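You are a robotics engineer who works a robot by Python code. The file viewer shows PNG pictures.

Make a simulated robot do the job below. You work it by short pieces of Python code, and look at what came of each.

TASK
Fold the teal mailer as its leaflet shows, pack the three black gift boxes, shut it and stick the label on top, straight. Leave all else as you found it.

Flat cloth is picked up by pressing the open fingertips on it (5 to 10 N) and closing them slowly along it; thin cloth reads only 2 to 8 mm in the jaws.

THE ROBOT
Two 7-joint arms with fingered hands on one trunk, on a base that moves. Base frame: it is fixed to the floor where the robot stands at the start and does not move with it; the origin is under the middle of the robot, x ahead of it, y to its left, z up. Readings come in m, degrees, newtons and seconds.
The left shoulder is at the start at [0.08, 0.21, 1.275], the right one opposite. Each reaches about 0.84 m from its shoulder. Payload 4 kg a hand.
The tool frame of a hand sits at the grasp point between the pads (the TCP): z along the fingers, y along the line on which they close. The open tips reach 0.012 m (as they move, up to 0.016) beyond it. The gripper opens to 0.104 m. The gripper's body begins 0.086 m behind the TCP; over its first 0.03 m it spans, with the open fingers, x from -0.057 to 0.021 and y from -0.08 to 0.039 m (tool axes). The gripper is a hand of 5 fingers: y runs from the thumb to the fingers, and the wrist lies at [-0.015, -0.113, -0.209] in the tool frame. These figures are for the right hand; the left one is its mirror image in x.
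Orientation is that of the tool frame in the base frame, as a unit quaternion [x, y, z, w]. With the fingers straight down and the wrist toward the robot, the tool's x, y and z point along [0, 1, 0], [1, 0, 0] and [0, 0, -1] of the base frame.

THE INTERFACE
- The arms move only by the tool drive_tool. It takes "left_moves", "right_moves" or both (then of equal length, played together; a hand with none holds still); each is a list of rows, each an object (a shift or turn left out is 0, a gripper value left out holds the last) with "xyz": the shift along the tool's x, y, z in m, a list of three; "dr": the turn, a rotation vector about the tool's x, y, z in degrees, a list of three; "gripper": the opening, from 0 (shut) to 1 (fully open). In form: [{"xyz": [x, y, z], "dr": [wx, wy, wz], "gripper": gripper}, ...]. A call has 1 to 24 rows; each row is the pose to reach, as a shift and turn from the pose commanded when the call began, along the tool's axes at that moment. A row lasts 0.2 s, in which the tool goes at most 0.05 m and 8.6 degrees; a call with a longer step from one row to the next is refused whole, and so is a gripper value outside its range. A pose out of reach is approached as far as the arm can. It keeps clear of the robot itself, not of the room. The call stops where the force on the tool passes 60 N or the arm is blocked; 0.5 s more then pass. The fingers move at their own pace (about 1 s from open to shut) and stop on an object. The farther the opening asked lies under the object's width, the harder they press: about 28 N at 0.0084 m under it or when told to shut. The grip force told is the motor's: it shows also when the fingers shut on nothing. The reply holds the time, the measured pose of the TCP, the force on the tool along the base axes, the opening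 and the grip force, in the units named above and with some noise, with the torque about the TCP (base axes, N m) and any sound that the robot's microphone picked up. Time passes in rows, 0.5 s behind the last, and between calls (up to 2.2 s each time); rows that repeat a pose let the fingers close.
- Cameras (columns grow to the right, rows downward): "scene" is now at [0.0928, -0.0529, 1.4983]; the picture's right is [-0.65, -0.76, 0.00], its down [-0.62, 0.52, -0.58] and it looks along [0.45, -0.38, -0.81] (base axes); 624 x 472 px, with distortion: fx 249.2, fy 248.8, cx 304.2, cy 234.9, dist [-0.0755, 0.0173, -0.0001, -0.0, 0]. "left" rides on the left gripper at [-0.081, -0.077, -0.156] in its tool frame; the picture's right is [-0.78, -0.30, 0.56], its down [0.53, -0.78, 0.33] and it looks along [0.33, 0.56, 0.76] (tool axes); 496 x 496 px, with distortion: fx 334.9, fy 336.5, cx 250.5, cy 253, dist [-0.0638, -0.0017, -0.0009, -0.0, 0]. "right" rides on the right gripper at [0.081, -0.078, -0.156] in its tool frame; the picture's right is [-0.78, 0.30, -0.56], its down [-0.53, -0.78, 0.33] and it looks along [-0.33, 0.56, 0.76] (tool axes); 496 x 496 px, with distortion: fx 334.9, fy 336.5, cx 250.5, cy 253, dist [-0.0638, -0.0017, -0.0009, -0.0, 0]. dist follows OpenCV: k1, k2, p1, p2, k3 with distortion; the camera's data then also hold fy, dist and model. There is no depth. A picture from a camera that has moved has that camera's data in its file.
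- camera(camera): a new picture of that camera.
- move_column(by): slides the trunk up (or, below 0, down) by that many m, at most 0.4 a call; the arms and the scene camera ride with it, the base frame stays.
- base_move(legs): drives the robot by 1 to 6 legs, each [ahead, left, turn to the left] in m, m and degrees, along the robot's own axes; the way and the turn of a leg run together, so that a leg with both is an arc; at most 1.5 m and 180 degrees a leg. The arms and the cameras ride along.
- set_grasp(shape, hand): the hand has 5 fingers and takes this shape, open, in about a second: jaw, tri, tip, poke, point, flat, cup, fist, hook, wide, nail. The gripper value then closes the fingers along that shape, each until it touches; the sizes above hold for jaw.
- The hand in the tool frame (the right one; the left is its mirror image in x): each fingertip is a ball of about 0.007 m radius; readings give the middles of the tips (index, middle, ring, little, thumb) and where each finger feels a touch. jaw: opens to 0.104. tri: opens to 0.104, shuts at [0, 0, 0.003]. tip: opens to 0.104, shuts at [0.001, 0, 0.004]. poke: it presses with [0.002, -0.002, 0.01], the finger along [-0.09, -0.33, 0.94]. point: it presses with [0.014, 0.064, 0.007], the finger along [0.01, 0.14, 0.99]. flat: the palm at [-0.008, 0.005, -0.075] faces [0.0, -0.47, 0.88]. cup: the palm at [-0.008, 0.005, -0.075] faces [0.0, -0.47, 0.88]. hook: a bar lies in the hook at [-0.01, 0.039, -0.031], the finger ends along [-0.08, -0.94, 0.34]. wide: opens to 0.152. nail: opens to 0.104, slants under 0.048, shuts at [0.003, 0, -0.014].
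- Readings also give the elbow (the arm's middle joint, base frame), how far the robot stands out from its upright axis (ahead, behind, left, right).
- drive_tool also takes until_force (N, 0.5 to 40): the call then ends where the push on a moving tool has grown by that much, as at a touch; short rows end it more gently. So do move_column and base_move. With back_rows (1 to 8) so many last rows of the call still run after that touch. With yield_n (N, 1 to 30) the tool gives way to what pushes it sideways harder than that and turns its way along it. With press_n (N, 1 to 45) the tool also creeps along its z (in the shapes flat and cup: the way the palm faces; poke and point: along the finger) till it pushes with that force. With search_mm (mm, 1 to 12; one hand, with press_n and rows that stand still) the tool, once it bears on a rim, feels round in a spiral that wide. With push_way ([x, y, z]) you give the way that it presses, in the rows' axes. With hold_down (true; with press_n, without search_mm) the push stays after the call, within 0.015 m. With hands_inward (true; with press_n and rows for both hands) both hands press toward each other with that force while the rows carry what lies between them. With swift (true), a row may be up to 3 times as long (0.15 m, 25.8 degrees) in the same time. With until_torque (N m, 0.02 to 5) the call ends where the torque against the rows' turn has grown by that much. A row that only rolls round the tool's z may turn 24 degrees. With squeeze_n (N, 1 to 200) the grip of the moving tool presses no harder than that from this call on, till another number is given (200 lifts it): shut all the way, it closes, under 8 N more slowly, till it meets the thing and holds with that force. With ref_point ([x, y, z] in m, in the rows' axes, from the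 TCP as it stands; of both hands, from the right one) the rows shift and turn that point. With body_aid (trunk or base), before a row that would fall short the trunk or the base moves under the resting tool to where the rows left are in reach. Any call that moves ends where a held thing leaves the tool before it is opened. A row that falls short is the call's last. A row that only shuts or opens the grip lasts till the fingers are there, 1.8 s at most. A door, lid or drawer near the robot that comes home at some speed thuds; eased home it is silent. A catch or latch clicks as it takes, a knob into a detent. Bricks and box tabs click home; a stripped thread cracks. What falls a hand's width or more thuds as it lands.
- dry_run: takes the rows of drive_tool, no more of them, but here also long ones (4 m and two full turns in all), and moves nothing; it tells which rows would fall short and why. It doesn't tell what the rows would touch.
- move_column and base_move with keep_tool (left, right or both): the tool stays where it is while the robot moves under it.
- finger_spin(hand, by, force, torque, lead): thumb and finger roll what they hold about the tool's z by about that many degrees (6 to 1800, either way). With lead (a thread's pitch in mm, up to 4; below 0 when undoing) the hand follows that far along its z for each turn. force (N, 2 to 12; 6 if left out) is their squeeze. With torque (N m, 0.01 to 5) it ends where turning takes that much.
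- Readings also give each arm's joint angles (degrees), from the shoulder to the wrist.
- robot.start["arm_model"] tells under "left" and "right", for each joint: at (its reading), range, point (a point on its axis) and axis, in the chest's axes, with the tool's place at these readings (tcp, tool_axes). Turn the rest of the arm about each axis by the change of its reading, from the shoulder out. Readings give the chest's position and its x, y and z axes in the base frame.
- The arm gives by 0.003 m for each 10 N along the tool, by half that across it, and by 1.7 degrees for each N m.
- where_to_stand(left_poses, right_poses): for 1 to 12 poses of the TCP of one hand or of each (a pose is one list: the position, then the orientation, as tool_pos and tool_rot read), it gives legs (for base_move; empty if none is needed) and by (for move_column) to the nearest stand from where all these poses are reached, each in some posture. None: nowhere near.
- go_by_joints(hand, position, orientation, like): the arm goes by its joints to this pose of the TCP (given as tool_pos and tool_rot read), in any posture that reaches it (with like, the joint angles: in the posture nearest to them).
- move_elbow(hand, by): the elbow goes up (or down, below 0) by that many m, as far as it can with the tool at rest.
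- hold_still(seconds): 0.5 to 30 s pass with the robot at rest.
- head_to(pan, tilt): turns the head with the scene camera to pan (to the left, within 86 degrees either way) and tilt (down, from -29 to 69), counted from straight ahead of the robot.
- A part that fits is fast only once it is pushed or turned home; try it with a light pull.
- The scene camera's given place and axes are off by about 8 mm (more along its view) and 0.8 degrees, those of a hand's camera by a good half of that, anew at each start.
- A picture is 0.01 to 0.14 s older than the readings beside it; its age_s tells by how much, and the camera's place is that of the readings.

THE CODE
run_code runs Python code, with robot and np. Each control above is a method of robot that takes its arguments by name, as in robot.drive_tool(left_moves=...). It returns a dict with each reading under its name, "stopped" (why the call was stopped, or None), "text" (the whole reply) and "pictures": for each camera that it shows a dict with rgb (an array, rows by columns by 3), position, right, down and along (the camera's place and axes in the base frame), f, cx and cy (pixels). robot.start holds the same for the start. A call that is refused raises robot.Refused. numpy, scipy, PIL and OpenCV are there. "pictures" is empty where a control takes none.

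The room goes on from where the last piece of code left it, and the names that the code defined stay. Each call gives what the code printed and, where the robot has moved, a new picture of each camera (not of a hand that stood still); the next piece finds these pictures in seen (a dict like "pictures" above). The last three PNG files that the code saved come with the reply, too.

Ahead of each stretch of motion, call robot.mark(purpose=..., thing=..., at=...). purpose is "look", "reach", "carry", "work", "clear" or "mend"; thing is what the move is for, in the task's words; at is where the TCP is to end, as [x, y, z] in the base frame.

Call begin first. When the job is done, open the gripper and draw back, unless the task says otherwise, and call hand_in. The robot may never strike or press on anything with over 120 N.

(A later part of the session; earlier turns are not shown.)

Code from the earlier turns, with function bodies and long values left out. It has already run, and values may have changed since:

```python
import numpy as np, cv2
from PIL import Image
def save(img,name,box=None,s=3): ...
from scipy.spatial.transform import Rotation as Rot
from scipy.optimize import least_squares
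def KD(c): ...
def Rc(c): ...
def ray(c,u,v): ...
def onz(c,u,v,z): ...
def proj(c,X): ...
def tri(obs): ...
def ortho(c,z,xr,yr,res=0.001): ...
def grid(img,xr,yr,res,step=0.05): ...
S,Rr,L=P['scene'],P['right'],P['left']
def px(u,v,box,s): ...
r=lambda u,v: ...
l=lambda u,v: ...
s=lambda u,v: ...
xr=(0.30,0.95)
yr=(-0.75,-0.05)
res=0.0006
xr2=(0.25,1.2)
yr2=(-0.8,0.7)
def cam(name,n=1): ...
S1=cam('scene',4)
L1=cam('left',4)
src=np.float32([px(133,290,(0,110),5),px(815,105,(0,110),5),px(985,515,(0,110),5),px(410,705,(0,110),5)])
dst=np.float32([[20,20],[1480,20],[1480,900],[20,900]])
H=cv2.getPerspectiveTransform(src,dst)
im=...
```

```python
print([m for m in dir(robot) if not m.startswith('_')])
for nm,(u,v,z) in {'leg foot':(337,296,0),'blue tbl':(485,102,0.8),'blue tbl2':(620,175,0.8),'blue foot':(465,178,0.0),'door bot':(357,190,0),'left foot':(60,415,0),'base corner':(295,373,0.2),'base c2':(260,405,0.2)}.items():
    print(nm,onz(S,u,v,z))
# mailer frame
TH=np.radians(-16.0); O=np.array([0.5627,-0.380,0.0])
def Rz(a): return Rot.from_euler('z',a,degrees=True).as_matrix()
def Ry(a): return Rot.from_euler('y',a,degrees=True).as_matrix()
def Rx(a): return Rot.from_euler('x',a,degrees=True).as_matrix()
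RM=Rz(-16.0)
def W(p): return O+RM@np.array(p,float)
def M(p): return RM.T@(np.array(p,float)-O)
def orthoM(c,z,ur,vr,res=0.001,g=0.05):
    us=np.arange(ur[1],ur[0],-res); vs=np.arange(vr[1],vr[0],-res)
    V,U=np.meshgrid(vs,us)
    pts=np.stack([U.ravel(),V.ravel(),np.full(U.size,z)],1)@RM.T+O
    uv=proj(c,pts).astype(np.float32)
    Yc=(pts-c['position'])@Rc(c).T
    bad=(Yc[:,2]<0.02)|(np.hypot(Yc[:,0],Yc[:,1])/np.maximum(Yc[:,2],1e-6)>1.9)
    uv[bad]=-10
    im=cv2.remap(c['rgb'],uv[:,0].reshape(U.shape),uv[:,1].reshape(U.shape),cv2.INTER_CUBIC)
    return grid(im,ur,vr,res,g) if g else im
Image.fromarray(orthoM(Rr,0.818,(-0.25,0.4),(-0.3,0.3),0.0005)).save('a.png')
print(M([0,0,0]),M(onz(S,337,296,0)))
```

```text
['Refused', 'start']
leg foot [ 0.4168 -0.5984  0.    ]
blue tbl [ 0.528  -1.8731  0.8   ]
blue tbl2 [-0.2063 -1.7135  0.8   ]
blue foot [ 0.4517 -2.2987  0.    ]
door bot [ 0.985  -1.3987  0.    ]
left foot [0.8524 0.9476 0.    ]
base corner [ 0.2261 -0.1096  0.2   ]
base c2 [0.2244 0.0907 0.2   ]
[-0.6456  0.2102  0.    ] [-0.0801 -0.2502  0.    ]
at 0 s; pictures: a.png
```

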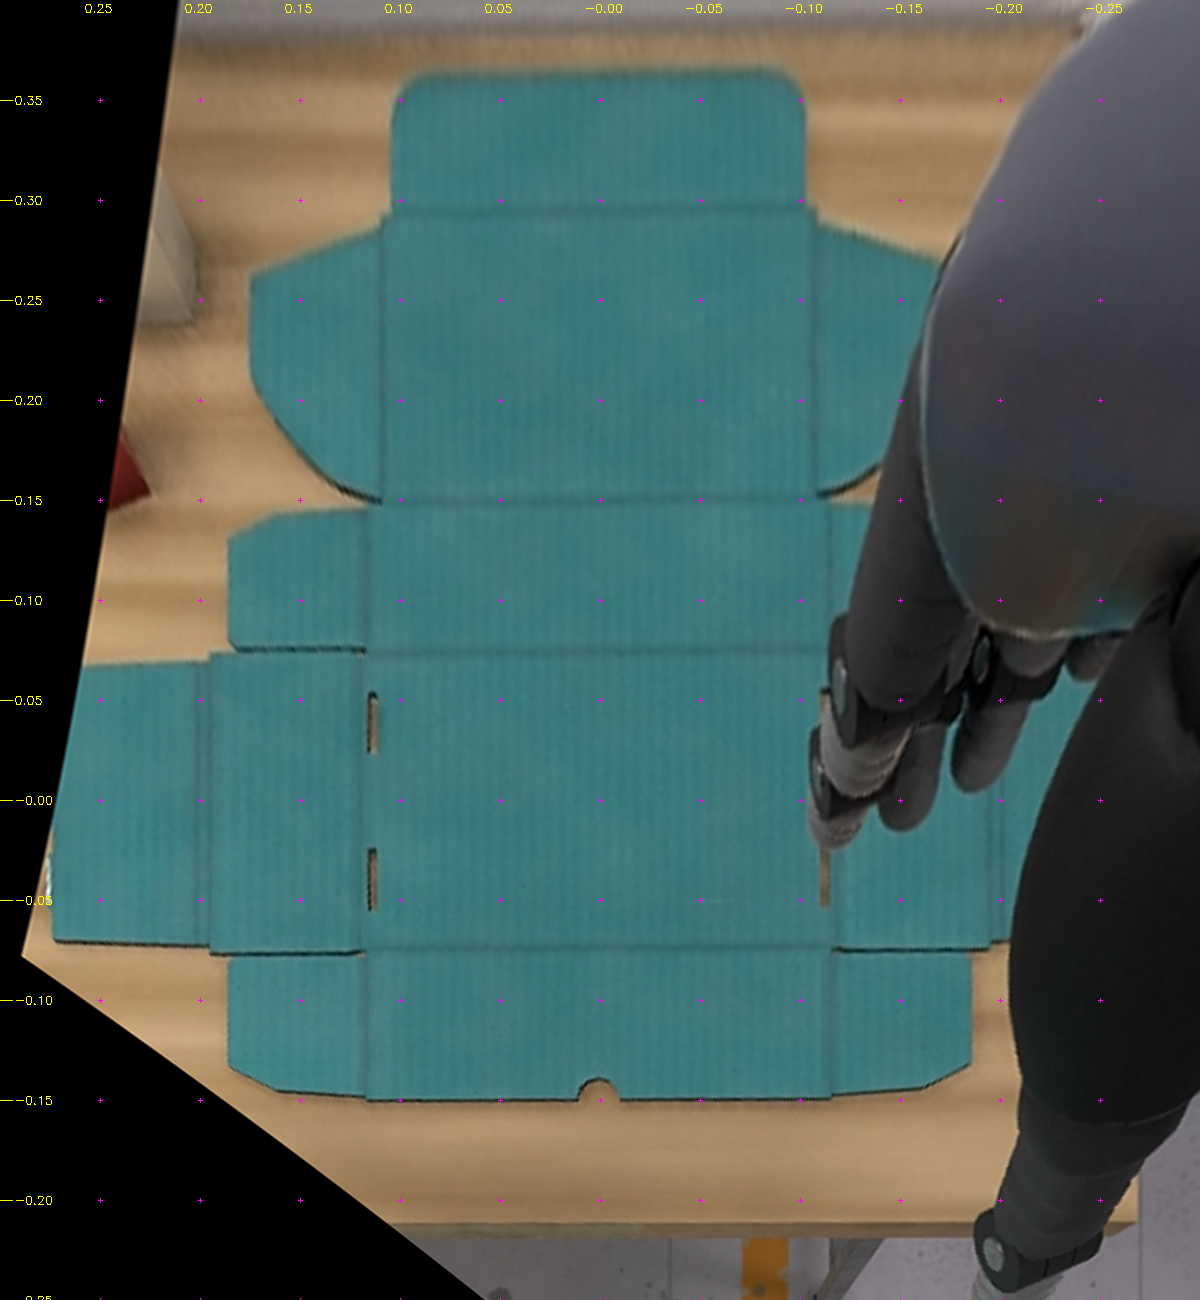

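```python
AM=robot.start['arm_model']
def rodr(a,t):
    K=np.array([[0,-a[2],a[1]],[a[2],0,-a[0]],[-a[1],a[0],0]]); return np.eye(3)+np.sin(t)*K+(1-np.cos(t))*K@K
def fk(h,q,full=False):
    m=AM[h]; R_=np.eye(3); p=np.zeros(3); pts=[];axs=[]
    for i in range(7):
        a=np.array(m['axis'][i]); a=a/np.linalg.norm(a); c=np.array(m['point'][i])
        pts.append(R_@c+p); axs.append(R_@a)
        Ri=rodr(a,np.radians(q[i]-m['at'][i])); p=p+R_@(c-Ri@c); R_=R_@Ri
    T=R_@np.array(m['tcp'])+p; A=R_@np.array(m['tool_axes']).T
    return (T,A,np.array(pts),np.array(axs)) if full else (T,A)
def ik(h,T,A,q0,w=0.002):
    rg=np.array(AM[h]['range']); q0=np.clip(np.array(q0,float),rg[:,0]+0.6,rg[:,1]-0.6)
    def f(q):
        t,a=fk(h,q); return np.r_[(t-T)*10,Rot.from_matrix(a@A.T).as_rotvec(),w*np.radians(q-q0)]
    s_=least_squares(f,q0,bounds=(rg[:,0]+0.5,rg[:,1]-0.5))
    e=s_.fun; return s_.x,np.linalg.norm(e[:3])/10,np.degrees(np.linalg.norm(e[3:6]))
R0=np.array([[0,1,0],[1,0,0],[0,0,-1.]]).T   # default tool axes as columns
def ori(yaw=0,pitch=0,roll=0):
    # in M frame; yaw: tool y turned to the left; pitch>0: fingers (tool z) swing toward tool y (forward); roll>0: fingers swing to the left
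    return Rz(yaw)@Rx(roll)@Ry(-pitch)@R0
def chk(h,p,A,stand=(-0.55,0,1.275),q0=None):
    T=np.array(p)-np.array(stand)
    q,e,er=ik(h,T,A,AM[h]['at'] if q0 is None else q0)
    el=fk(h,q,True)[2][3]+stand
    return np.round(q),round(e,4),round(er,1),np.round(el,2)
ZT=0.816
for st in [(-0.55,0,1.275),(-0.50,0,1.33),(-0.52,0,1.38)]:
    print('stand',st)
    for h,p,o in [('left',(0,0.06,0.83),(-60,0,0)),('left',(0,0.06,0.83),(-90,0,0)),('left',(0,0.06,0.83),(0,0,0)),('right',(-0.13,-0.08,0.83),(0,20,0)),('right',(-0.13,-0.08,0.83),(0,0,0)),('right',(0.2,-0.18,0.83),(60,0,0)),('right',(0.2,-0.18,0.83),(90,0,0)),('right',(0.,-0.26,0.83),(90,10,0)),('left',(0.,0.26,0.83),(-90,10,0)),('right',(0.15,-0.1,1.0),(0,40,0))]:
        print(h,p,o,*chk(h,p,ori(*o),st))
```

```text
stand (-0.55, 0, 1.275)
left (0, 0.06, 0.83) (-60, 0, 0) [-17.  31.  19.  63.  23. -74. -64.] 0.0 0.0 [-0.34  0.16  1.01]
left (0, 0.06, 0.83) (-90, 0, 0) [-13.  43.  21.  44.  23. -87. -94.] 0.0 0.0 [-0.29  0.16  1.04]
left (0, 0.06, 0.83) (0, 0, 0) [-32.  21.  16.  75. -17. -61.  19.] 0.0 0.0 [-0.4   0.16  0.99]
right (-0.13, -0.08, 0.83) (0, 20, 0) [ 65. -47. -47. 101.  10. -18. -52.] 0.0 0.0 [-0.58 -0.01  1.08]
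right (-0.13, -0.08, 0.83) (0, 0, 0) [  6.  -4. -30. 102. -18. -64.  27.] 0.0 0.0 [-0.51 -0.21  0.98]
right (0.2, -0.18, 0.83) (60, 0, 0) [  5.  65. -11.   3.  53. -40. -88.] 0.0184 17.4 [-0.21 -0.24  1.13]
right (0.2, -0.18, 0.83) (90, 0, 0) [   5.   66.  -19.    3.   59.  -48. -112.] 0.028 28.3 [-0.21 -0.24  1.14]
right (0.0, -0.26, 0.83) (90, 10, 0) [  21.   55.    9.   18.   35.  -94. -119.] 0.0 0.0 [-0.25 -0.29  1.09]
left (0.0, 0.26, 0.83) (-90, 10, 0) [  17.   56.   31.   19.   15.  -96. -121.] 0.0 0.0 [-0.24  0.27  1.09]
right (0.15, -0.1, 1.0) (0, 40, 0) [-20.  28.  11.  75. -26. -27.  21.] 0.0 0.0 [-0.36 -0.16  1.  ]
stand (-0.5, 0, 1.33)
left (0, 0.06, 0.83) (-60, 0, 0) [-21.  20.  21.  67.  26. -68. -66.] 0.0 0.0 [-0.34  0.17  1.04]
left (0, 0.06, 0.83) (-90, 0, 0) [-15.  32.  21.  50.  26. -83. -96.] 0.0 0.0 [-0.28  0.17  1.07]
left (0, 0.06, 0.83) (0, 0, 0) [-37.  11.  17.  77. -19. -54.  27.] 0.0 0.0 [-0.39  0.18  1.03]
right (-0.13, -0.08, 0.83) (0, 20, 0) [ 47. -42. -35.  94.  25.  -6. -55.] 0.0 0.0 [-0.58 -0.06  1.12]
right (-0.13, -0.08, 0.83) (0, 0, 0) [ 30. -22. -43.  99. -26. -47.  18.] 0.0 0.0 [-0.54 -0.16  1.06]
right (0.2, -0.18, 0.83) (60, 0, 0) [  6.  60.  -2.   3.  47. -42. -92.] 0.0128 12.3 [-0.17 -0.23  1.16]
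right (0.2, -0.18, 0.83) (90, 0, 0) [   6.   61.  -14.    3.   55.  -49. -115.] 0.0224 23.0 [-0.17 -0.24  1.17]
right (0.0, -0.26, 0.83) (90, 10, 0) [  23.   43.    6.   27.   37.  -94. -122.] 0.0 0.0 [-0.24 -0.28  1.1 ]
left (0.0, 0.26, 0.83) (-90, 10, 0) [  16.   44.   29.   28.   18.  -96. -125.] 0.0 0.0 [-0.23  0.26  1.1 ]
right (0.15, -0.1, 1.0) (0, 40, 0) [-17.  17.   2.  79. -38. -24.  38.] 0.0 0.0 [-0.36 -0.19  1.04]
stand (-0.52, 0, 1.38)
left (0, 0.06, 0.83) (-60, 0, 0) [-18.  25.  21.  50.  28. -59. -74.] 0.0 0.0 [-0.34  0.17  1.1 ]
left (0, 0.06, 0.83) (-90, 0, 0) [ -12.   40.   26.   29.   22.  -72. -105.] 0.0 0.0 [-0.27  0.16  1.14]
left (0, 0.06, 0.83) (0, 0, 0) [-34.  15.  15.  62. -21. -43.  29.] 0.0 0.0 [-0.39  0.17  1.09]
right (-0.13, -0.08, 0.83) (0, 20, 0) [ 48. -33. -39.  81.  28.   0. -52.] 0.0 0.0 [-0.57 -0.09  1.14]
right (-0.13, -0.08, 0.83) (0, 0, 0) [ 25. -14. -42.  86. -26. -42.  27.] 0.0 0.0 [-0.53 -0.18  1.09]
right (0.2, -0.18, 0.83) (60, 0, 0) [   4.   54.    1.    3.   51.  -28. -100.] 0.0321 21.8 [-0.21 -0.22  1.19]
right (0.2, -0.18, 0.83) (90, 0, 0) [   4.   56.   -0.    3.   46.  -36. -121.] 0.0407 31.8 [-0.21 -0.22  1.2 ]
right (0.0, -0.26, 0.83) (90, 10, 0) [  23.   52.    9.    3.   34.  -77. -131.] 0.003 3.9 [-0.23 -0.29  1.18]
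left (0.0, 0.26, 0.83) (-90, 10, 0) [  22.   53.   39.    3.    4.  -78. -132.] 0.0027 3.6 [-0.23  0.29  1.19]
right (0.15, -0.1, 1.0) (0, 40, 0) [-52.  30.  64.  66.  15.  -6. -43.] 0.0 0.0 [-0.37 -0.09  1.12]
at 0 s; pictures: none, as the robot has not moved
```

```python
ST=dict(robot.start)
def upd(r_):
    for k,v in r_.items():
        if k!='pictures': ST[k]=v
    return r_
def pose(h):
    return M(ST[h+'_tool_pos']), RM.T@Rot.from_quat(ST[h+'_tool_rot']).as_matrix()
def tips(h):
    p,A=pose(h); return p+np.array(ST[h+'_fingertips'])@A.T
def mark(purpose,thing,p): robot.mark(purpose=purpose,thing=thing,at=[float(x) for x in W(p)])
mark('reach','teal mailer',(-0.06,-0.08,0.93))
r_=upd(robot.base_move(legs=[[0.132,-0.229,-16.0]])); print(r_['text'])
r_=upd(robot.head_to(pan=0,tilt=56)); print(r_['stopped'],r_['pictures'].keys())
print(M(ST['chest position']),pose('left')[0],pose('right')[0])
```

```text
time: 2.5
left_tool_pos: [0.4791, -0.4378, 0.929]
left_tool_rot: [0.798, 0.602, 0.0, -0.001]
left_force: [0.7, -0.2, 0.0]
left_ft_torque: [0.01, -0.01, 0.01]
left_opening: 0.1037
left_finger_force: 0.0
left_shape: jaw
left_fingertips: [[-0.0062, 0.0579, 0.003], [0.0109, 0.0591, 0.0044], [0.0281, 0.0597, -0.0001], [0.0432, 0.0574, -0.0197], [0.0001, -0.0589, 0.0025]]
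left_joint angles: [-55.1, 22.2, 5.7, 93.9, -29.4, -89.7, 42.5]
left_elbow: [0.2646, -0.1548, 0.9888]
right_tool_pos: [0.275, -0.7378, 0.9978]
right_tool_rot: [0.797, 0.603, 0.0, -0.001]
right_force: [0.2, 0.8, -0.2]
right_ft_torque: [0.0, 0.01, 0.04]
right_opening: 0.1036
right_finger_force: 0.1
right_shape: jaw
right_fingertips: [[0.0059, 0.0573, 0.0029], [-0.0111, 0.0583, 0.005], [-0.0278, 0.0592, 0.0013], [-0.0432, 0.0564, -0.019], [-0.0004, -0.059, 0.0011]]
right_joint angles: [47.9, 15.8, 18.5, 120.3, 31.9, -115.3, -47.4]
right_elbow: [0.1489, -0.5255, 0.9829]
trunk travel left (down, up): [-0.65, 0.19]
robot x, y, heading: [0.0985, -0.2397, -15.9]
stands out: [0.496, 0.27, 0.298, 0.492]
chest position: [0.0973, -0.2467, 1.2747]
chest axes: [[0.9617, -0.274, -0.0016], [0.274, 0.9617, 0.0014], [0.0012, -0.0017, 1.0]]
head pan, tilt: [-40.2, 54.2]
None dict_keys([])
[-0.4842  0.      1.2747] [-0.0644 -0.0785  0.9289] [-0.1779 -0.4231  0.9977]
at 4 s; pictures: scene, right, left
```

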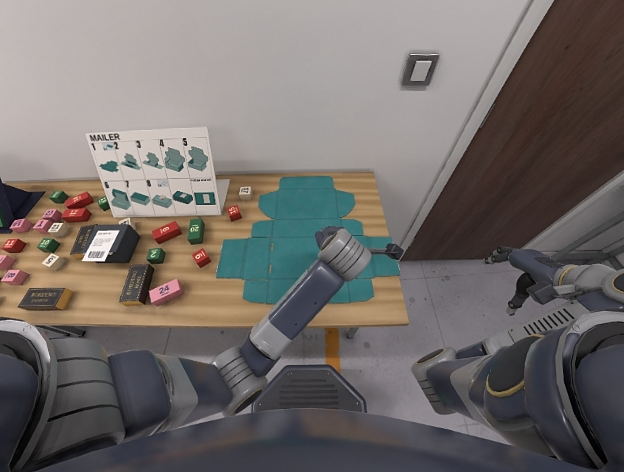

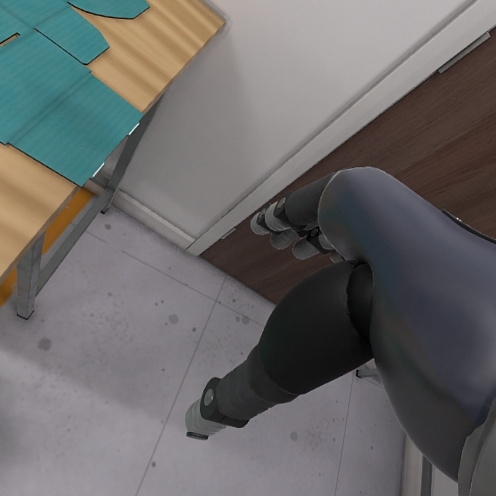

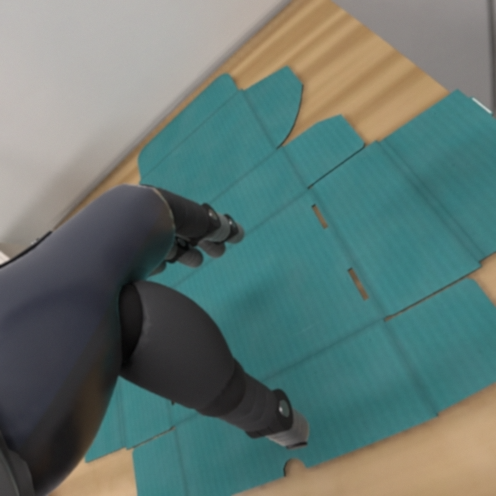

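```python
ZT=0.816; TK=0.0025
BOX=dict(u=0.0,v=0.0,yaw=0.0,z=ZT+TK,front=0,back=0,lid=0,tuck=0,efl=0,efr=0,ebl=0,ebr=0,ol=0,orr=0,il=0,ir=0,fl=0,fr=0)
def T4(R_=np.eye(3),t=(0,0,0)):
    T=np.eye(4);T[:3,:3]=R_;T[:3,3]=t;return T
def panels(B):
    T0=T4(Rz(B['yaw'])@Ry(B.get('pitch',0))@Rx(B.get('roll',0)),(B['u'],B['v'],B['z'])); out={}
    def add(n,T,pl): out[n]=(np.c_[np.array(pl,float),np.zeros(len(pl)),np.ones(len(pl))]@T.T)[:,:3]
    add('floor',T0,[(-.074,-.118),(.074,-.118),(.074,.118),(-.074,.118)])
    for i,(a,b) in enumerate([(1,1),(1,-1),(-1,1),(-1,-1)]):
        add('slot%d'%i,T0,[(a*.0235,b*.111),(a*.054,b*.111),(a*.054,b*.116),(a*.0235,b*.116)])
    Tf=T0@T4(t=(-.074,0,0))@T4(Ry(B['front']))
    add('front',Tf,[(0,-.116),(0,.116),(-.076,.116),(-.076,.011),(-.066,.005),(-.066,-.005),(-.076,-.011),(-.076,-.116)])
    Tb=T0@T4(t=(.074,0,0))@T4(Ry(-B['back']))
    add('back',Tb,[(0,-.116),(0,.116),(.076,.116),(.076,-.116)])
    Tl=Tb@T4(t=(.076,0,0))@T4(Ry(-B['lid']))
    add('lid',Tl,[(0,-.109),(0,.109),(.146,.109),(.146,-.109)])
    Tt=Tl@T4(t=(.146,0,0))@T4(Ry(-B['tuck']))
    add('tuck',Tt,[(0,-.104),(0,.104),(.055,.104),(.069,.09),(.069,-.09),(.055,-.104)])
    for sg,a,b,o_,i_,f_ in ((1,'efl','ebl','ol','il','fl'),(-1,'efr','ebr','orr','ir','fr')):
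        add(a,Tf@T4(t=(0,sg*.116,0))@T4(Rx(sg*B[a])),[(-.003,0),(-.003,sg*.07),(-.058,sg*.07),(-.070,sg*.046),(-.074,0)])
        add(b,Tb@T4(t=(0,sg*.116,0))@T4(Rx(sg*B[b])),[(.003,0),(.003,sg*.07),(.058,sg*.07),(.070,sg*.046),(.073,0)])
        To=T0@T4(t=(0,sg*.119,0))@T4(Rx(sg*B[o_]))
        add(o_,To,[(-.075,0),(.075,0),(.075,sg*.076),(-.075,sg*.076)])
        Tr=To@T4(t=(0,sg*.076,0))@T4(Rx(sg*B[i_]/2))
        Ti=Tr@T4(t=(0,sg*.006,0))@T4(Rx(sg*B[i_]/2))
        add(i_,Ti,[(-.071,0),(.071,0),(.069,sg*.074),(-.069,sg*.074)])
        add(f_,Tl@T4(t=(0,sg*.109,0))@T4(Rx(sg*B[f_])),[(.002,0),(.008,sg*.02),(.03,sg*.046),(.06,sg*.064),(.075,sg*.066),(.112,sg*.066),(.138,0)])
    return out
def WW(Pm): return np.atleast_2d(Pm)@RM.T+O
def overlay(c,B=None,box=None,s=2,extra=None,only=None):
    im=Image.fromarray(c['rgb'])
    if box is None: box=(0,0,im.width,im.height)
    im=np.array(im.crop(box).resize((int((box[2]-box[0])*s),int((box[3]-box[1])*s)),Image.LANCZOS))
    def pj(Pm):
        X=WW(Pm); Y=(X-c['position'])@Rc(c).T
        ok=(Y[:,2]>0.02)&(np.hypot(Y[:,0],Y[:,1])<1.7*Y[:,2])
        return ((proj(c,X)-box[:2]+0.5)*s-0.5),ok
    if B is not None:
        for n,pl in panels(B).items():
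            if only and n not in only: continue
            for i in range(len(pl)):
                a,b=pl[i],pl[(i+1)%len(pl)]
                uv,ok=pj(a+np.linspace(0,1,8)[:,None]*(b-a))
                for j in range(7):
                    if ok[j] and ok[j+1]: cv2.line(im,tuple(np.round(uv[j]*8).astype(int).tolist()),tuple(np.round(uv[j+1]*8).astype(int).tolist()),(255,255,0),1,cv2.LINE_AA,3)
    if extra is not None:
        uv,ok=pj(np.array(extra))
        for p_,o_ in zip(uv,ok):
            if o_: cv2.drawMarker(im,tuple(np.round(p_).astype(int).tolist()),(255,0,255),cv2.MARKER_CROSS,9,1)
    return im
def sv(im,n): Image.fromarray(im).save(n+'.png')
C2=dict(seen)
sv(overlay(C2['left'],BOX,s=2.2,extra=tips('left')),'a'); sv(overlay(C2['right'],BOX,(0,0,250,250),s=3),'b'); sv(overlay(C2['scene'],BOX,(200,160,420,340),s=4.5),'c')
```

```text
at 4 s; pictures: a.png, b.png, c.png
```

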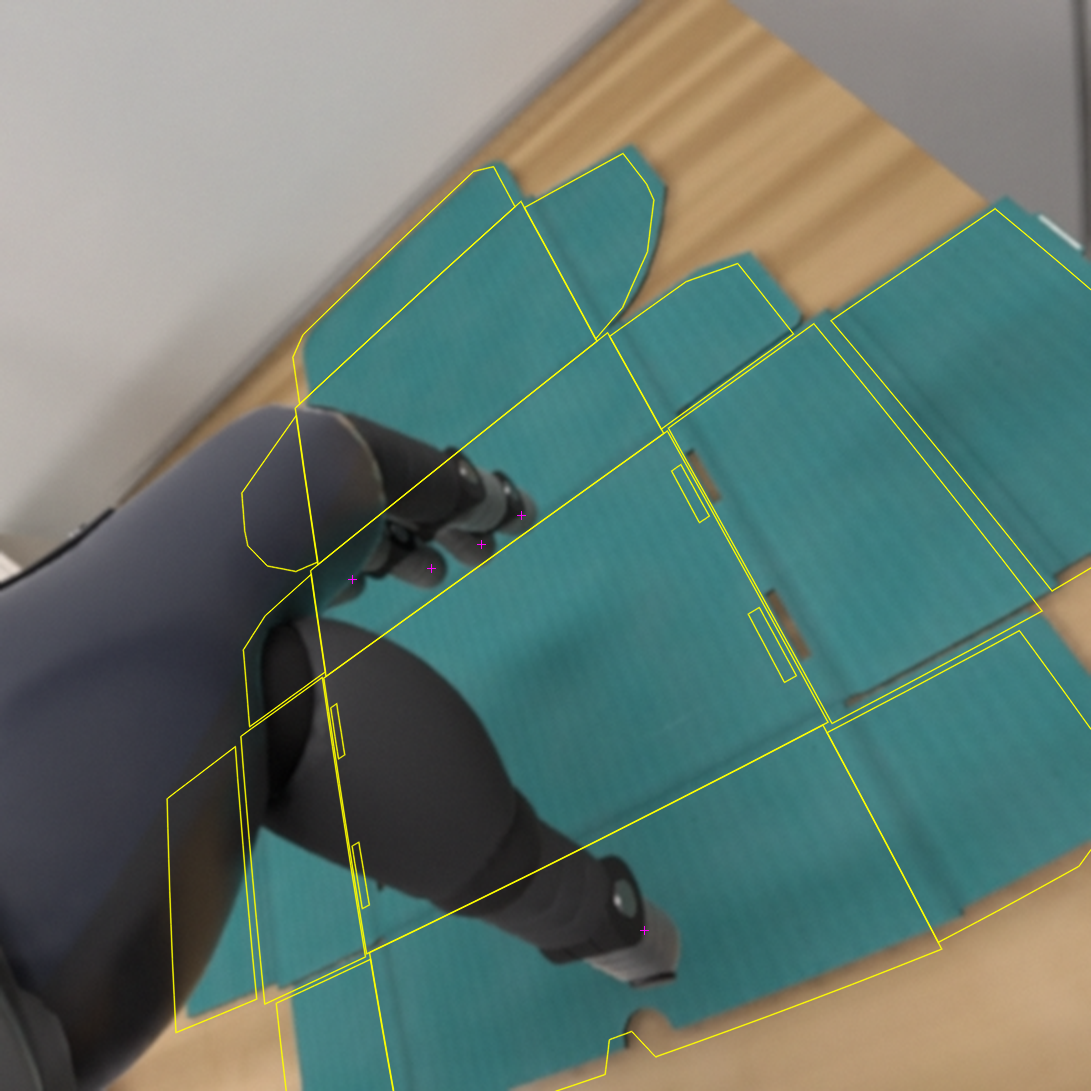

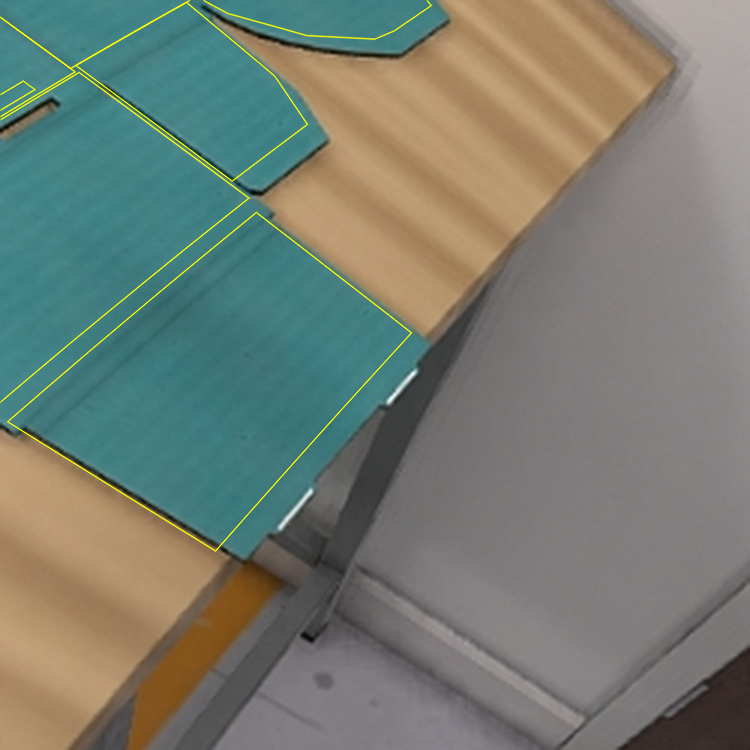

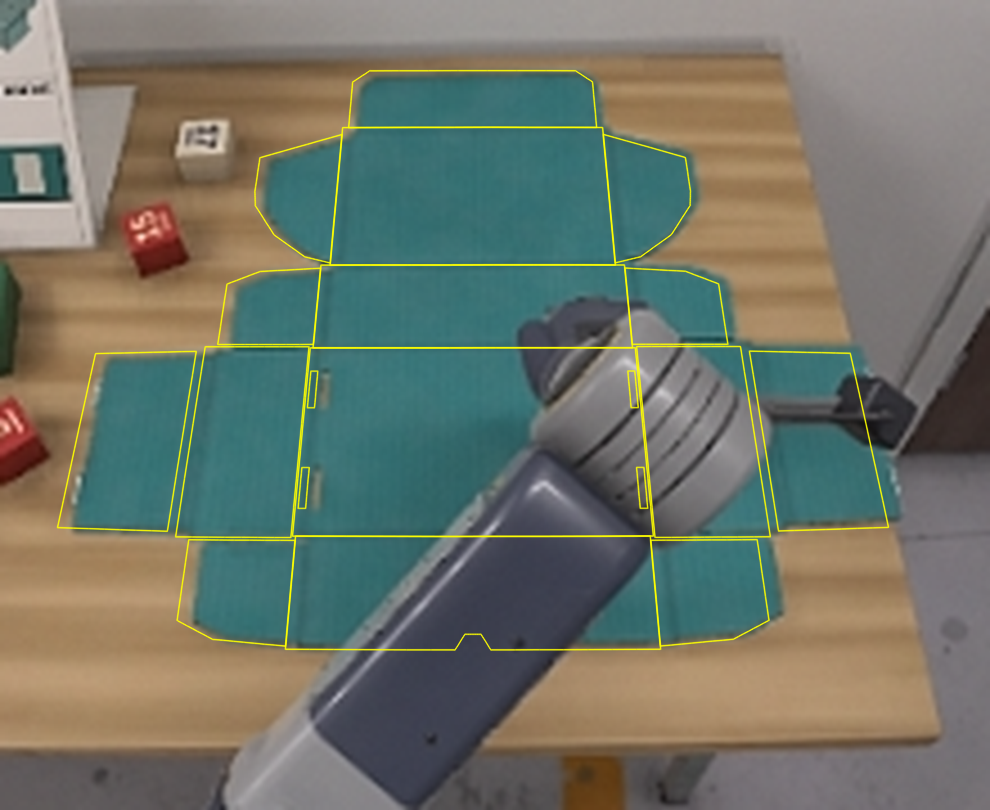

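```python
def projM(c,Pm): return proj(c,WW(Pm))
def teal(c):
    a=c['rgb'].astype(float); return (a[...,1]+a[...,2]-2*a[...,0])/(a.sum(2)+20)
lp=lambda u,v:px(u,v,(0,0),2.2); rp=lambda u,v:px(u,v,(0,0),3); sp=lambda u,v:px(u,v,(200,160),4.5)
obs=[('left',lp(702,476),(.039,-.1135)),('left',lp(787,625),(-.039,-.1135)),('left',lp(1006,197),(.069,-.275)),('left',lp(751,252),(.132,-.186)),('left',lp(632,145),(.262,-.175)),('left',lp(962,911),(-.150,-.116)),('left',lp(845,703),(-.075,-.119)),('left',lp(188,1016),(-.071,.275)),
('right',rp(431,345),(.069,-.275)),('right',rp(245,557),(-.069,-.275)),('right',rp(328,141),(.132,-.186)),('right',rp(449,19),(.262,-.175)),('right',rp(272,213),(.075,-.195)),('right',rp(14,433),(-.075,-.195))]
for z in (0.814,0.818,0.822):
  print(z)
  for n,uv,m in obs: print(n,m,M(onz(C2[n],*uv,z))[:2]-m)
```

```text
0.814
left (0.039, -0.1135) [ 0.0063 -0.0075]
left (-0.039, -0.1135) [ 0.0052 -0.0079]
left (0.069, -0.275) [ 0.0049 -0.0079]
left (0.132, -0.186) [ 0.0049 -0.0084]
left (0.262, -0.175) [ 0.0067 -0.0071]
left (-0.15, -0.116) [ 0.0071 -0.0102]
left (-0.075, -0.119) [ 0.0051 -0.0069]
left (-0.071, 0.275) [ 0.0085 -0.0059]
right (0.069, -0.275) [ 0.0055 -0.0083]
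right (-0.069, -0.275) [ 0.0068 -0.0078]
right (0.132, -0.186) [ 0.0048 -0.0088]
right (0.262, -0.175) [ 0.0078 -0.0084]
right (0.075, -0.195) [ 0.0054 -0.0083]
right (-0.075, -0.195) [ 0.0042 -0.0082]
0.818
left (0.039, -0.1135) [ 0.0035 -0.0081]
left (-0.039, -0.1135) [ 0.0036 -0.0084]
left (0.069, -0.275) [ 0.0017 -0.0061]
left (0.132, -0.186) [ 0.0008 -0.0079]
left (0.262, -0.175) [ 0.0006 -0.0068]
left (-0.15, -0.116) [ 0.0072 -0.0107]
left (-0.075, -0.119) [ 0.0041 -0.0074]
left (-0.071, 0.275) [ 0.0073 -0.0122]
right (0.069, -0.275) [ 0.0016 -0.009 ]
right (-0.069, -0.275) [ 0.0046 -0.0085]
right (0.132, -0.186) [ 0.0002 -0.0106]
right (0.262, -0.175) [ 0.0017 -0.0103]
right (0.075, -0.195) [ 0.0015 -0.0099]
right (-0.075, -0.195) [ 0.0021 -0.0099]
0.822
left (0.039, -0.1135) [ 0.0008 -0.0086]
left (-0.039, -0.1135) [ 0.002 -0.009]
left (0.069, -0.275) [-0.0015 -0.0043]
left (0.132, -0.186) [-0.0033 -0.0074]
left (0.262, -0.175) [-0.0054 -0.0065]
left (-0.15, -0.116) [ 0.0072 -0.0112]
left (-0.075, -0.119) [ 0.003  -0.0079]
left (-0.071, 0.275) [ 0.0062 -0.0185]
right (0.069, -0.275) [-0.0023 -0.0098]
right (-0.069, -0.275) [ 0.0023 -0.0092]
right (0.132, -0.186) [-0.0045 -0.0123]
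right (0.262, -0.175) [-0.0045 -0.0122]
right (0.075, -0.195) [-0.0025 -0.0116]
right (-0.075, -0.195) [-0.0001 -0.0115]
at 4 s; pictures: none, as the robot has not moved
```

```python
O=W((0.0055,-0.008,0)); ZT=0.812; BOX['z']=0.8145
from scipy.spatial.transform import Slerp
from scipy.interpolate import PchipInterpolator
def interp(h,wps,n=None,vmax=0.04,wmax=7.5,ease=True,start=None):
    """wps: list of (p,A,g); returns n poses along a smooth path"""
    p0,A0=pose(h) if start is None else start
    g0=GR[h]
    Ps=[p0];As=[A0];Gs=[g0]
    for w in wps:
        Ps.append(np.array(w[0],float)); As.append(As[-1] if len(w)<2 or w[1] is None else w[1]); Gs.append(Gs[-1] if len(w)<3 or w[2] is None else w[2])
    d=[max(np.linalg.norm(Ps[i+1]-Ps[i])/vmax,np.degrees(Rot.from_matrix(As[i].T@As[i+1]).magnitude())/wmax,1e-3) for i in range(len(Ps)-1)]
    s_=np.r_[0,np.cumsum(d)]
    need=int(np.ceil(s_[-1]*(1.12 if ease else 1.0)+(1 if ease else -1e-6)))
    if n is None: n=max(need,1)
    if n=='need': return need
    if ease and n>=4:
        w=np.ones(n); w[0]=0.55; w[-1]=0.45
        t=np.cumsum(w)/w.sum()*s_[-1]
    else: t=np.arange(1,n+1)/n*s_[-1]
    t=np.clip(t,0,s_[-1])
    Pi=PchipInterpolator(s_,np.array(Ps))(t) if len(Ps)>2 and ease else np.stack([np.interp(t,s_,np.array(Ps)[:,k]) for k in range(3)],1)
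    Ai=Slerp(s_,Rot.from_matrix(np.array(As)))(t).as_matrix(); Gi=np.interp(t,s_,Gs)
    return list(zip(Pi,Ai,Gi))
GR={'left':1.0,'right':1.0}
def rows(h,seq,base=None):
    p0,A0=pose(h) if base is None else base; out=[]
    for p,A,g in seq:
        r_={'xyz':[float(x) for x in A0.T@(np.array(p)-p0)],'dr':[float(x) for x in np.degrees(Rot.from_matrix(A0.T@A).as_rotvec())]}
        if g is not None and (abs(g-GR[h])>1e-6 or any('gripper' in o for o in out)): r_['gripper']=float(np.clip(g,0,1))
        out.append(r_)
    return out
def rep(r_=None,hs=('left','right')):
    if r_ is not None:
        print('t',r_.get('time'),'stopped:',r_['stopped'])
        known=('time','left_','right_','trunk','robot x','stands','chest','head')
        for ln in r_['text'].split('\n'):
            if not ln.startswith(known) or 'touch' in ln: print('  >',ln)
    for h in hs:
        p,A=pose(h); print(' ',h,'p',p,'z',np.round(A[:,2],2),'y',np.round(A[:,1],2),'F',np.round(RM.T@np.array(ST[h+'_force']),1),'op',ST[h+'_opening'],'gf',ST[h+'_finger_force'],'q',np.round(ST[h+'_joint angles']).astype(int))
def play(seqs,dry=False,quiet=False,**kw):
    n=len(next(iter(seqs.values())))
    if dry:
        k=max(1,int(np.ceil(n/24))); 
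        r_=robot.dry_run(**{h+'_moves':rows(h,s_[::-1][::k][::-1]) for h,s_ in seqs.items()}); print('DRY',n,r_['text']); return r_
    nch=int(np.ceil(n/24)); sz=int(np.ceil(n/nch)); base={h:None for h in seqs}
    for i in range(0,n,sz):
        r_=upd(robot.drive_tool(**{h+'_moves':rows(h,s_[i:i+sz],base[h]) for h,s_ in seqs.items()},**kw))
        for h,s_ in seqs.items():
            e=s_[i:i+sz][-1]; base[h]=(e[0],e[1])
            if e[2] is not None: GR[h]=float(e[2])
        if r_['stopped']: break
    if not quiet: rep(r_,tuple(seqs))
    return r_
def mv(left=None,right=None,n=None,vmax=0.04,wmax=7.5,ease=True,**kw):
    ws={h:w for h,w in (('left',left),('right',right)) if w is not None}
    if n is None: n=max(1,max(interp(h,w,'need',vmax,wmax,ease) for h,w in ws.items()))
    return play({h:interp(h,w,n,vmax,wmax,ease) for h,w in ws.items()},**kw)
def shape(h,s_):
    r_=upd(robot.set_grasp(shape=s_,hand=h)); GR[h]=1.0; print(h,s_,r_['stopped'],ST[h+'_fingertips'])
Lw=[((0.025,0.06,0.84),ori(-60),0.5)]
Rw=[((-0.16,-0.22,0.94),ori(10),0.6),((-0.145,-0.075,0.86),ori(15,10),0.42)]
mv(Lw,Rw,dry=True)
```

```text
DRY 12 every row is in reach
left fingertips at the last pose, as now bent (base frame): [[0.614, -0.395, 0.839], [0.631, -0.392, 0.838], [0.648, -0.388, 0.842], [0.661, -0.382, 0.861], [0.592, -0.28, 0.84]]
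right fingertips at the last pose, as now bent (base frame): [[0.462, -0.416, 0.868], [0.463, -0.433, 0.867], [0.462, -0.45, 0.871], [0.457, -0.465, 0.89], [0.347, -0.42, 0.849]]
at 4 s; pictures: scene
```

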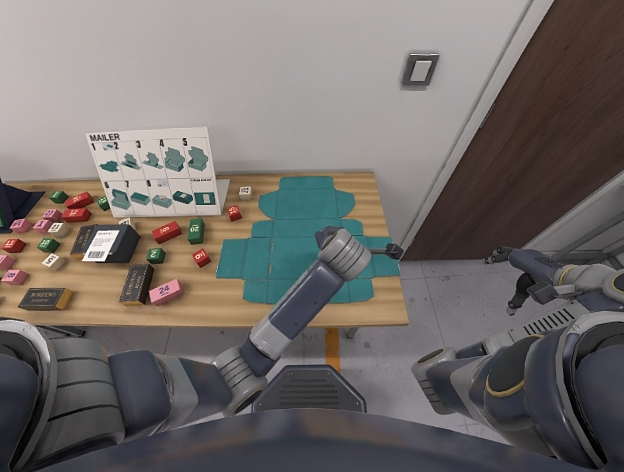

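```python
mark('reach','teal mailer',(-0.145,-0.075,0.86))
shape('right','nail')
r_=mv(Lw,Rw)
print(ST['right_fingertips']); print(ST['left_fingertips']); print(tips('left')); print(tips('right'))
c=cam('right'); sv(overlay(c,BOX,s=2.2,extra=tips('right')),'a')
c=cam('left'); sv(overlay(c,BOX,s=2.2,extra=np.r_[tips('left'),tips('right')]),'b')
```

```text
right nail None [[0.0002, 0.0586, 0.0018], [-0.0087, -0.0035, -0.046], [-0.0245, -0.0073, -0.0534], [-0.0369, -0.009, -0.0554], [-0.0004, -0.059, 0.0011]]
t 8.5 stopped: None
  > left joints allow a turn about the tool's z of: [90.0, -190.0]
  > right joints allow a turn about the tool's z of: [0.0, -120.0]
  left p [0.0249 0.0602 0.84  ] z [ 0.  0. -1.] y [ 0.5  -0.87  0.  ] F [-0.2  0.2  0.1] op 0.0513 gf 0.1 q [-19  24  16  75  25 -77 -58]
  right p [-0.1471 -0.0743  0.8618] z [ 0.17  0.05 -0.98] y [0.95 0.25 0.17] F [1.3 0.2 0.2] op 0.0441 gf 0.0 q [ 19 -34 -28 119  -4 -42 -14]
[[0.0007, 0.0284, -0.0134], [-0.0092, -0.0035, -0.047], [-0.0249, -0.007, -0.0543], [-0.0375, -0.0086, -0.0621], [0.0006, -0.0304, -0.0149]]
[[-0.0053, 0.0333, 0.0043], [0.0112, 0.033, 0.0038], [0.0271, 0.0338, -0.0001], [0.0426, 0.0348, -0.0127], [-0.0004, -0.0346, 0.0026]]
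[[0.037  0.0287 0.8357]
 [0.0511 0.0372 0.8362]
 [0.0653 0.0445 0.8401]
 [0.0792 0.0514 0.8527]
 [0.0072 0.09   0.8374]]
[[-0.1225 -0.0671  0.88  ]
 [-0.156  -0.0863  0.9074]
 [-0.1565 -0.1027  0.914 ]
 [-0.1562 -0.1156  0.9214]
 [-0.1787 -0.0821  0.8712]]
at 8 s; pictures: scene, right, left, a.png, b.png
```

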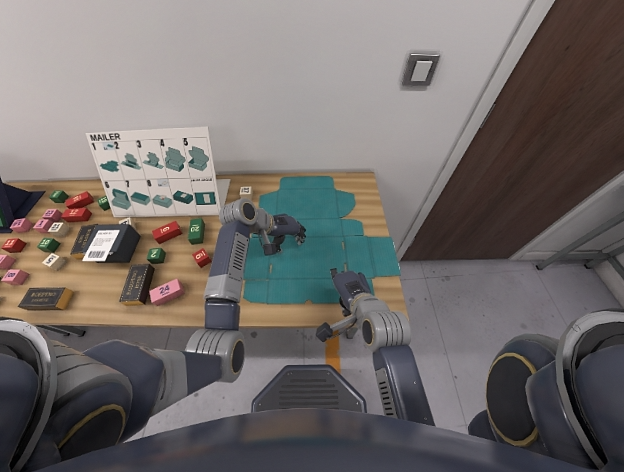

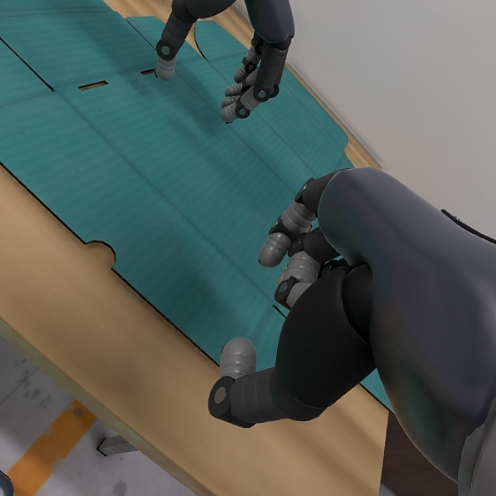

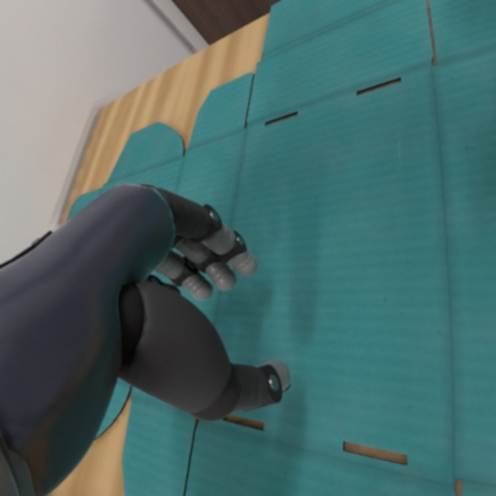

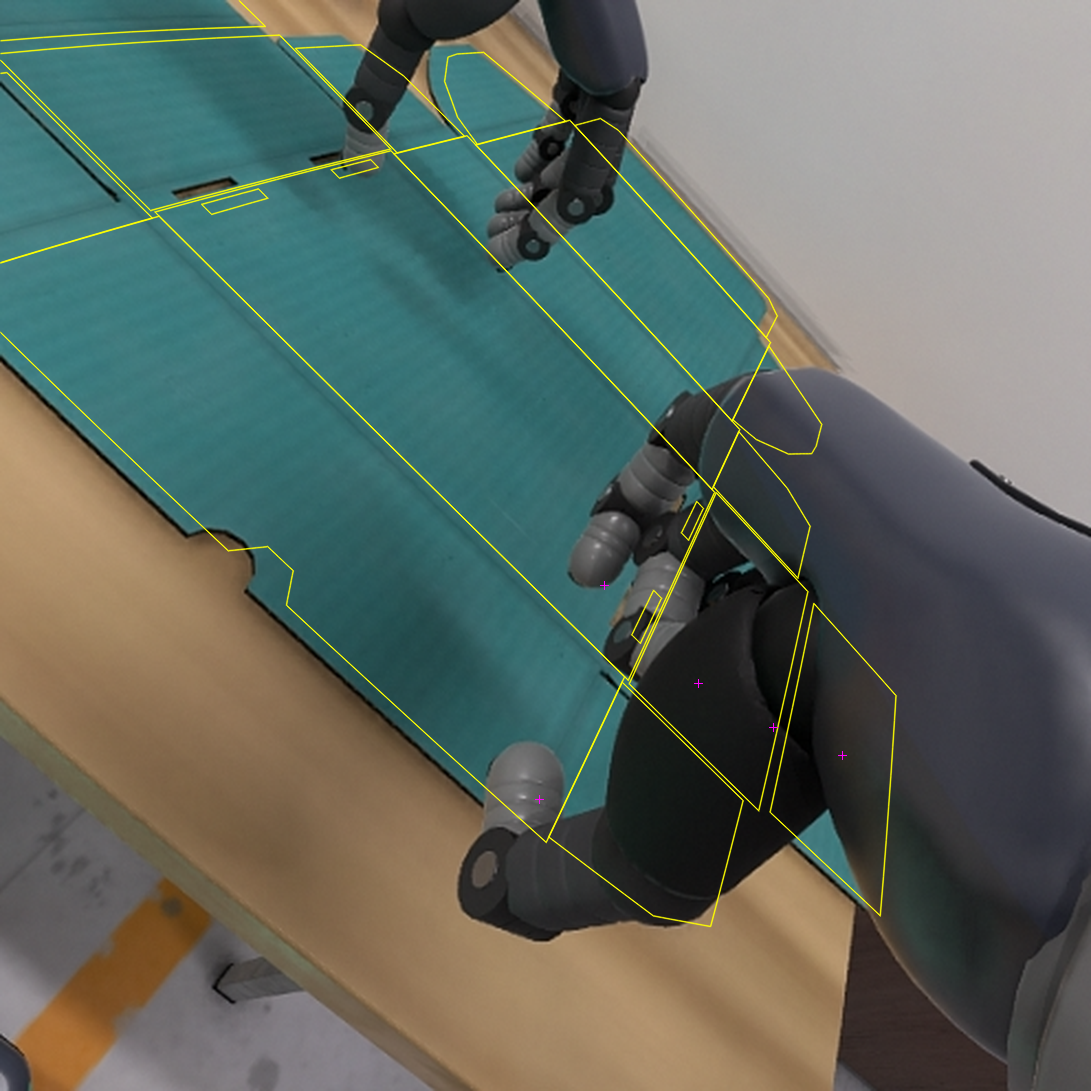

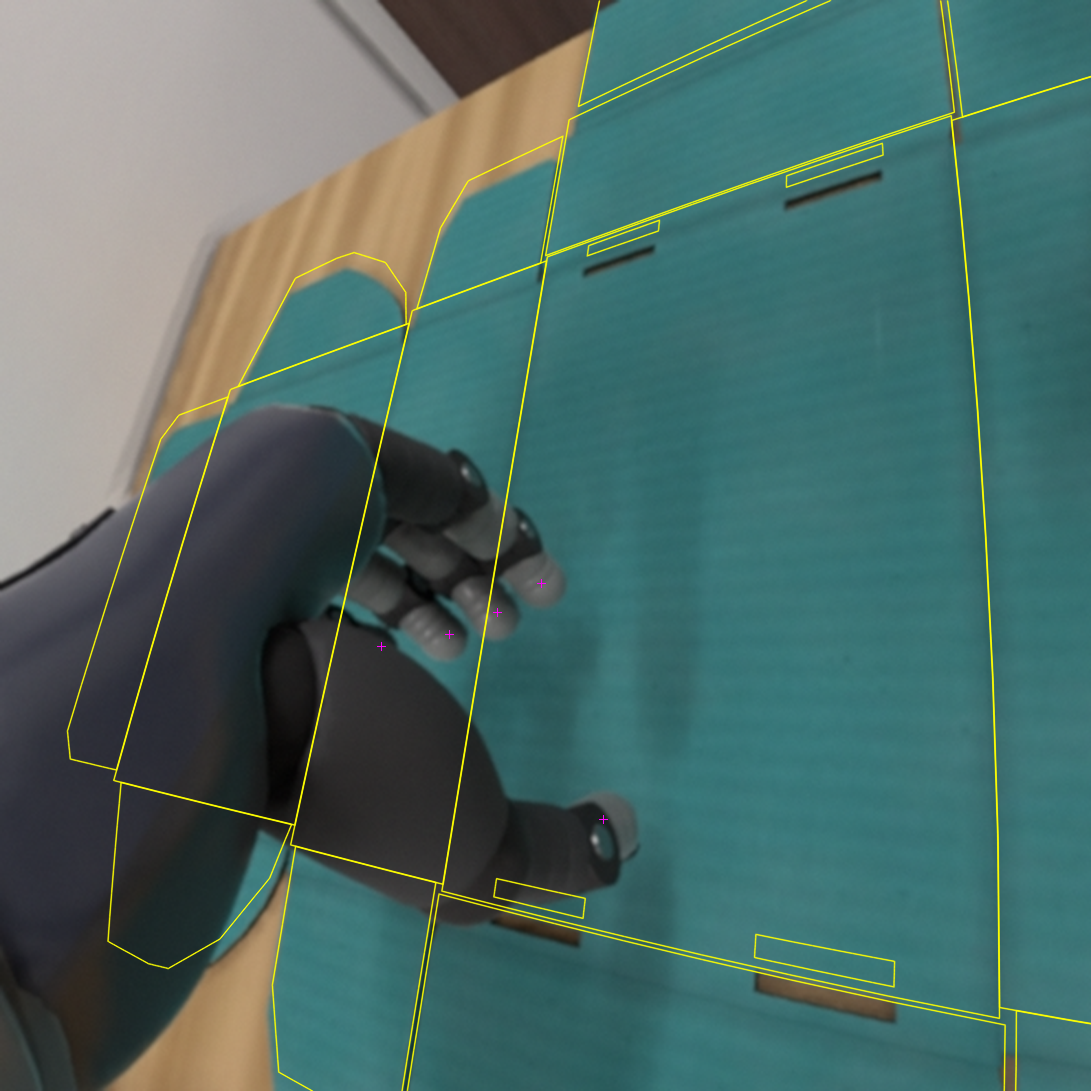

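```python
print(ST['robot x, y, heading'],ST['chest position'],ST['chest axes'])
print(C2['scene']['position'],seen['scene']['position'])
cR=cam('right',3); cL=cam('left',3); cS=cam('scene',3)
a=orthoM(cR,0.8145,(-0.2,0.2),(-0.2,0.2),0.0005); b=orthoM(cL,0.8145,(-0.2,0.2),(-0.2,0.2),0.0005)
sv(np.hstack([a,b]),'a')
save(cR['rgb'],'b.png',(190,190,340,440),5)
```

```text
[0.0985, -0.2396, -15.9] [0.0994, -0.246, 1.2754] [[0.9617, -0.274, -0.0015], [0.274, 0.9617, 0.0], [0.0014, -0.0004, 1.0]]
[ 0.202  -0.2763  1.496 ] [ 0.2023 -0.2745  1.4961]
at 8 s; pictures: a.png, b.png
```

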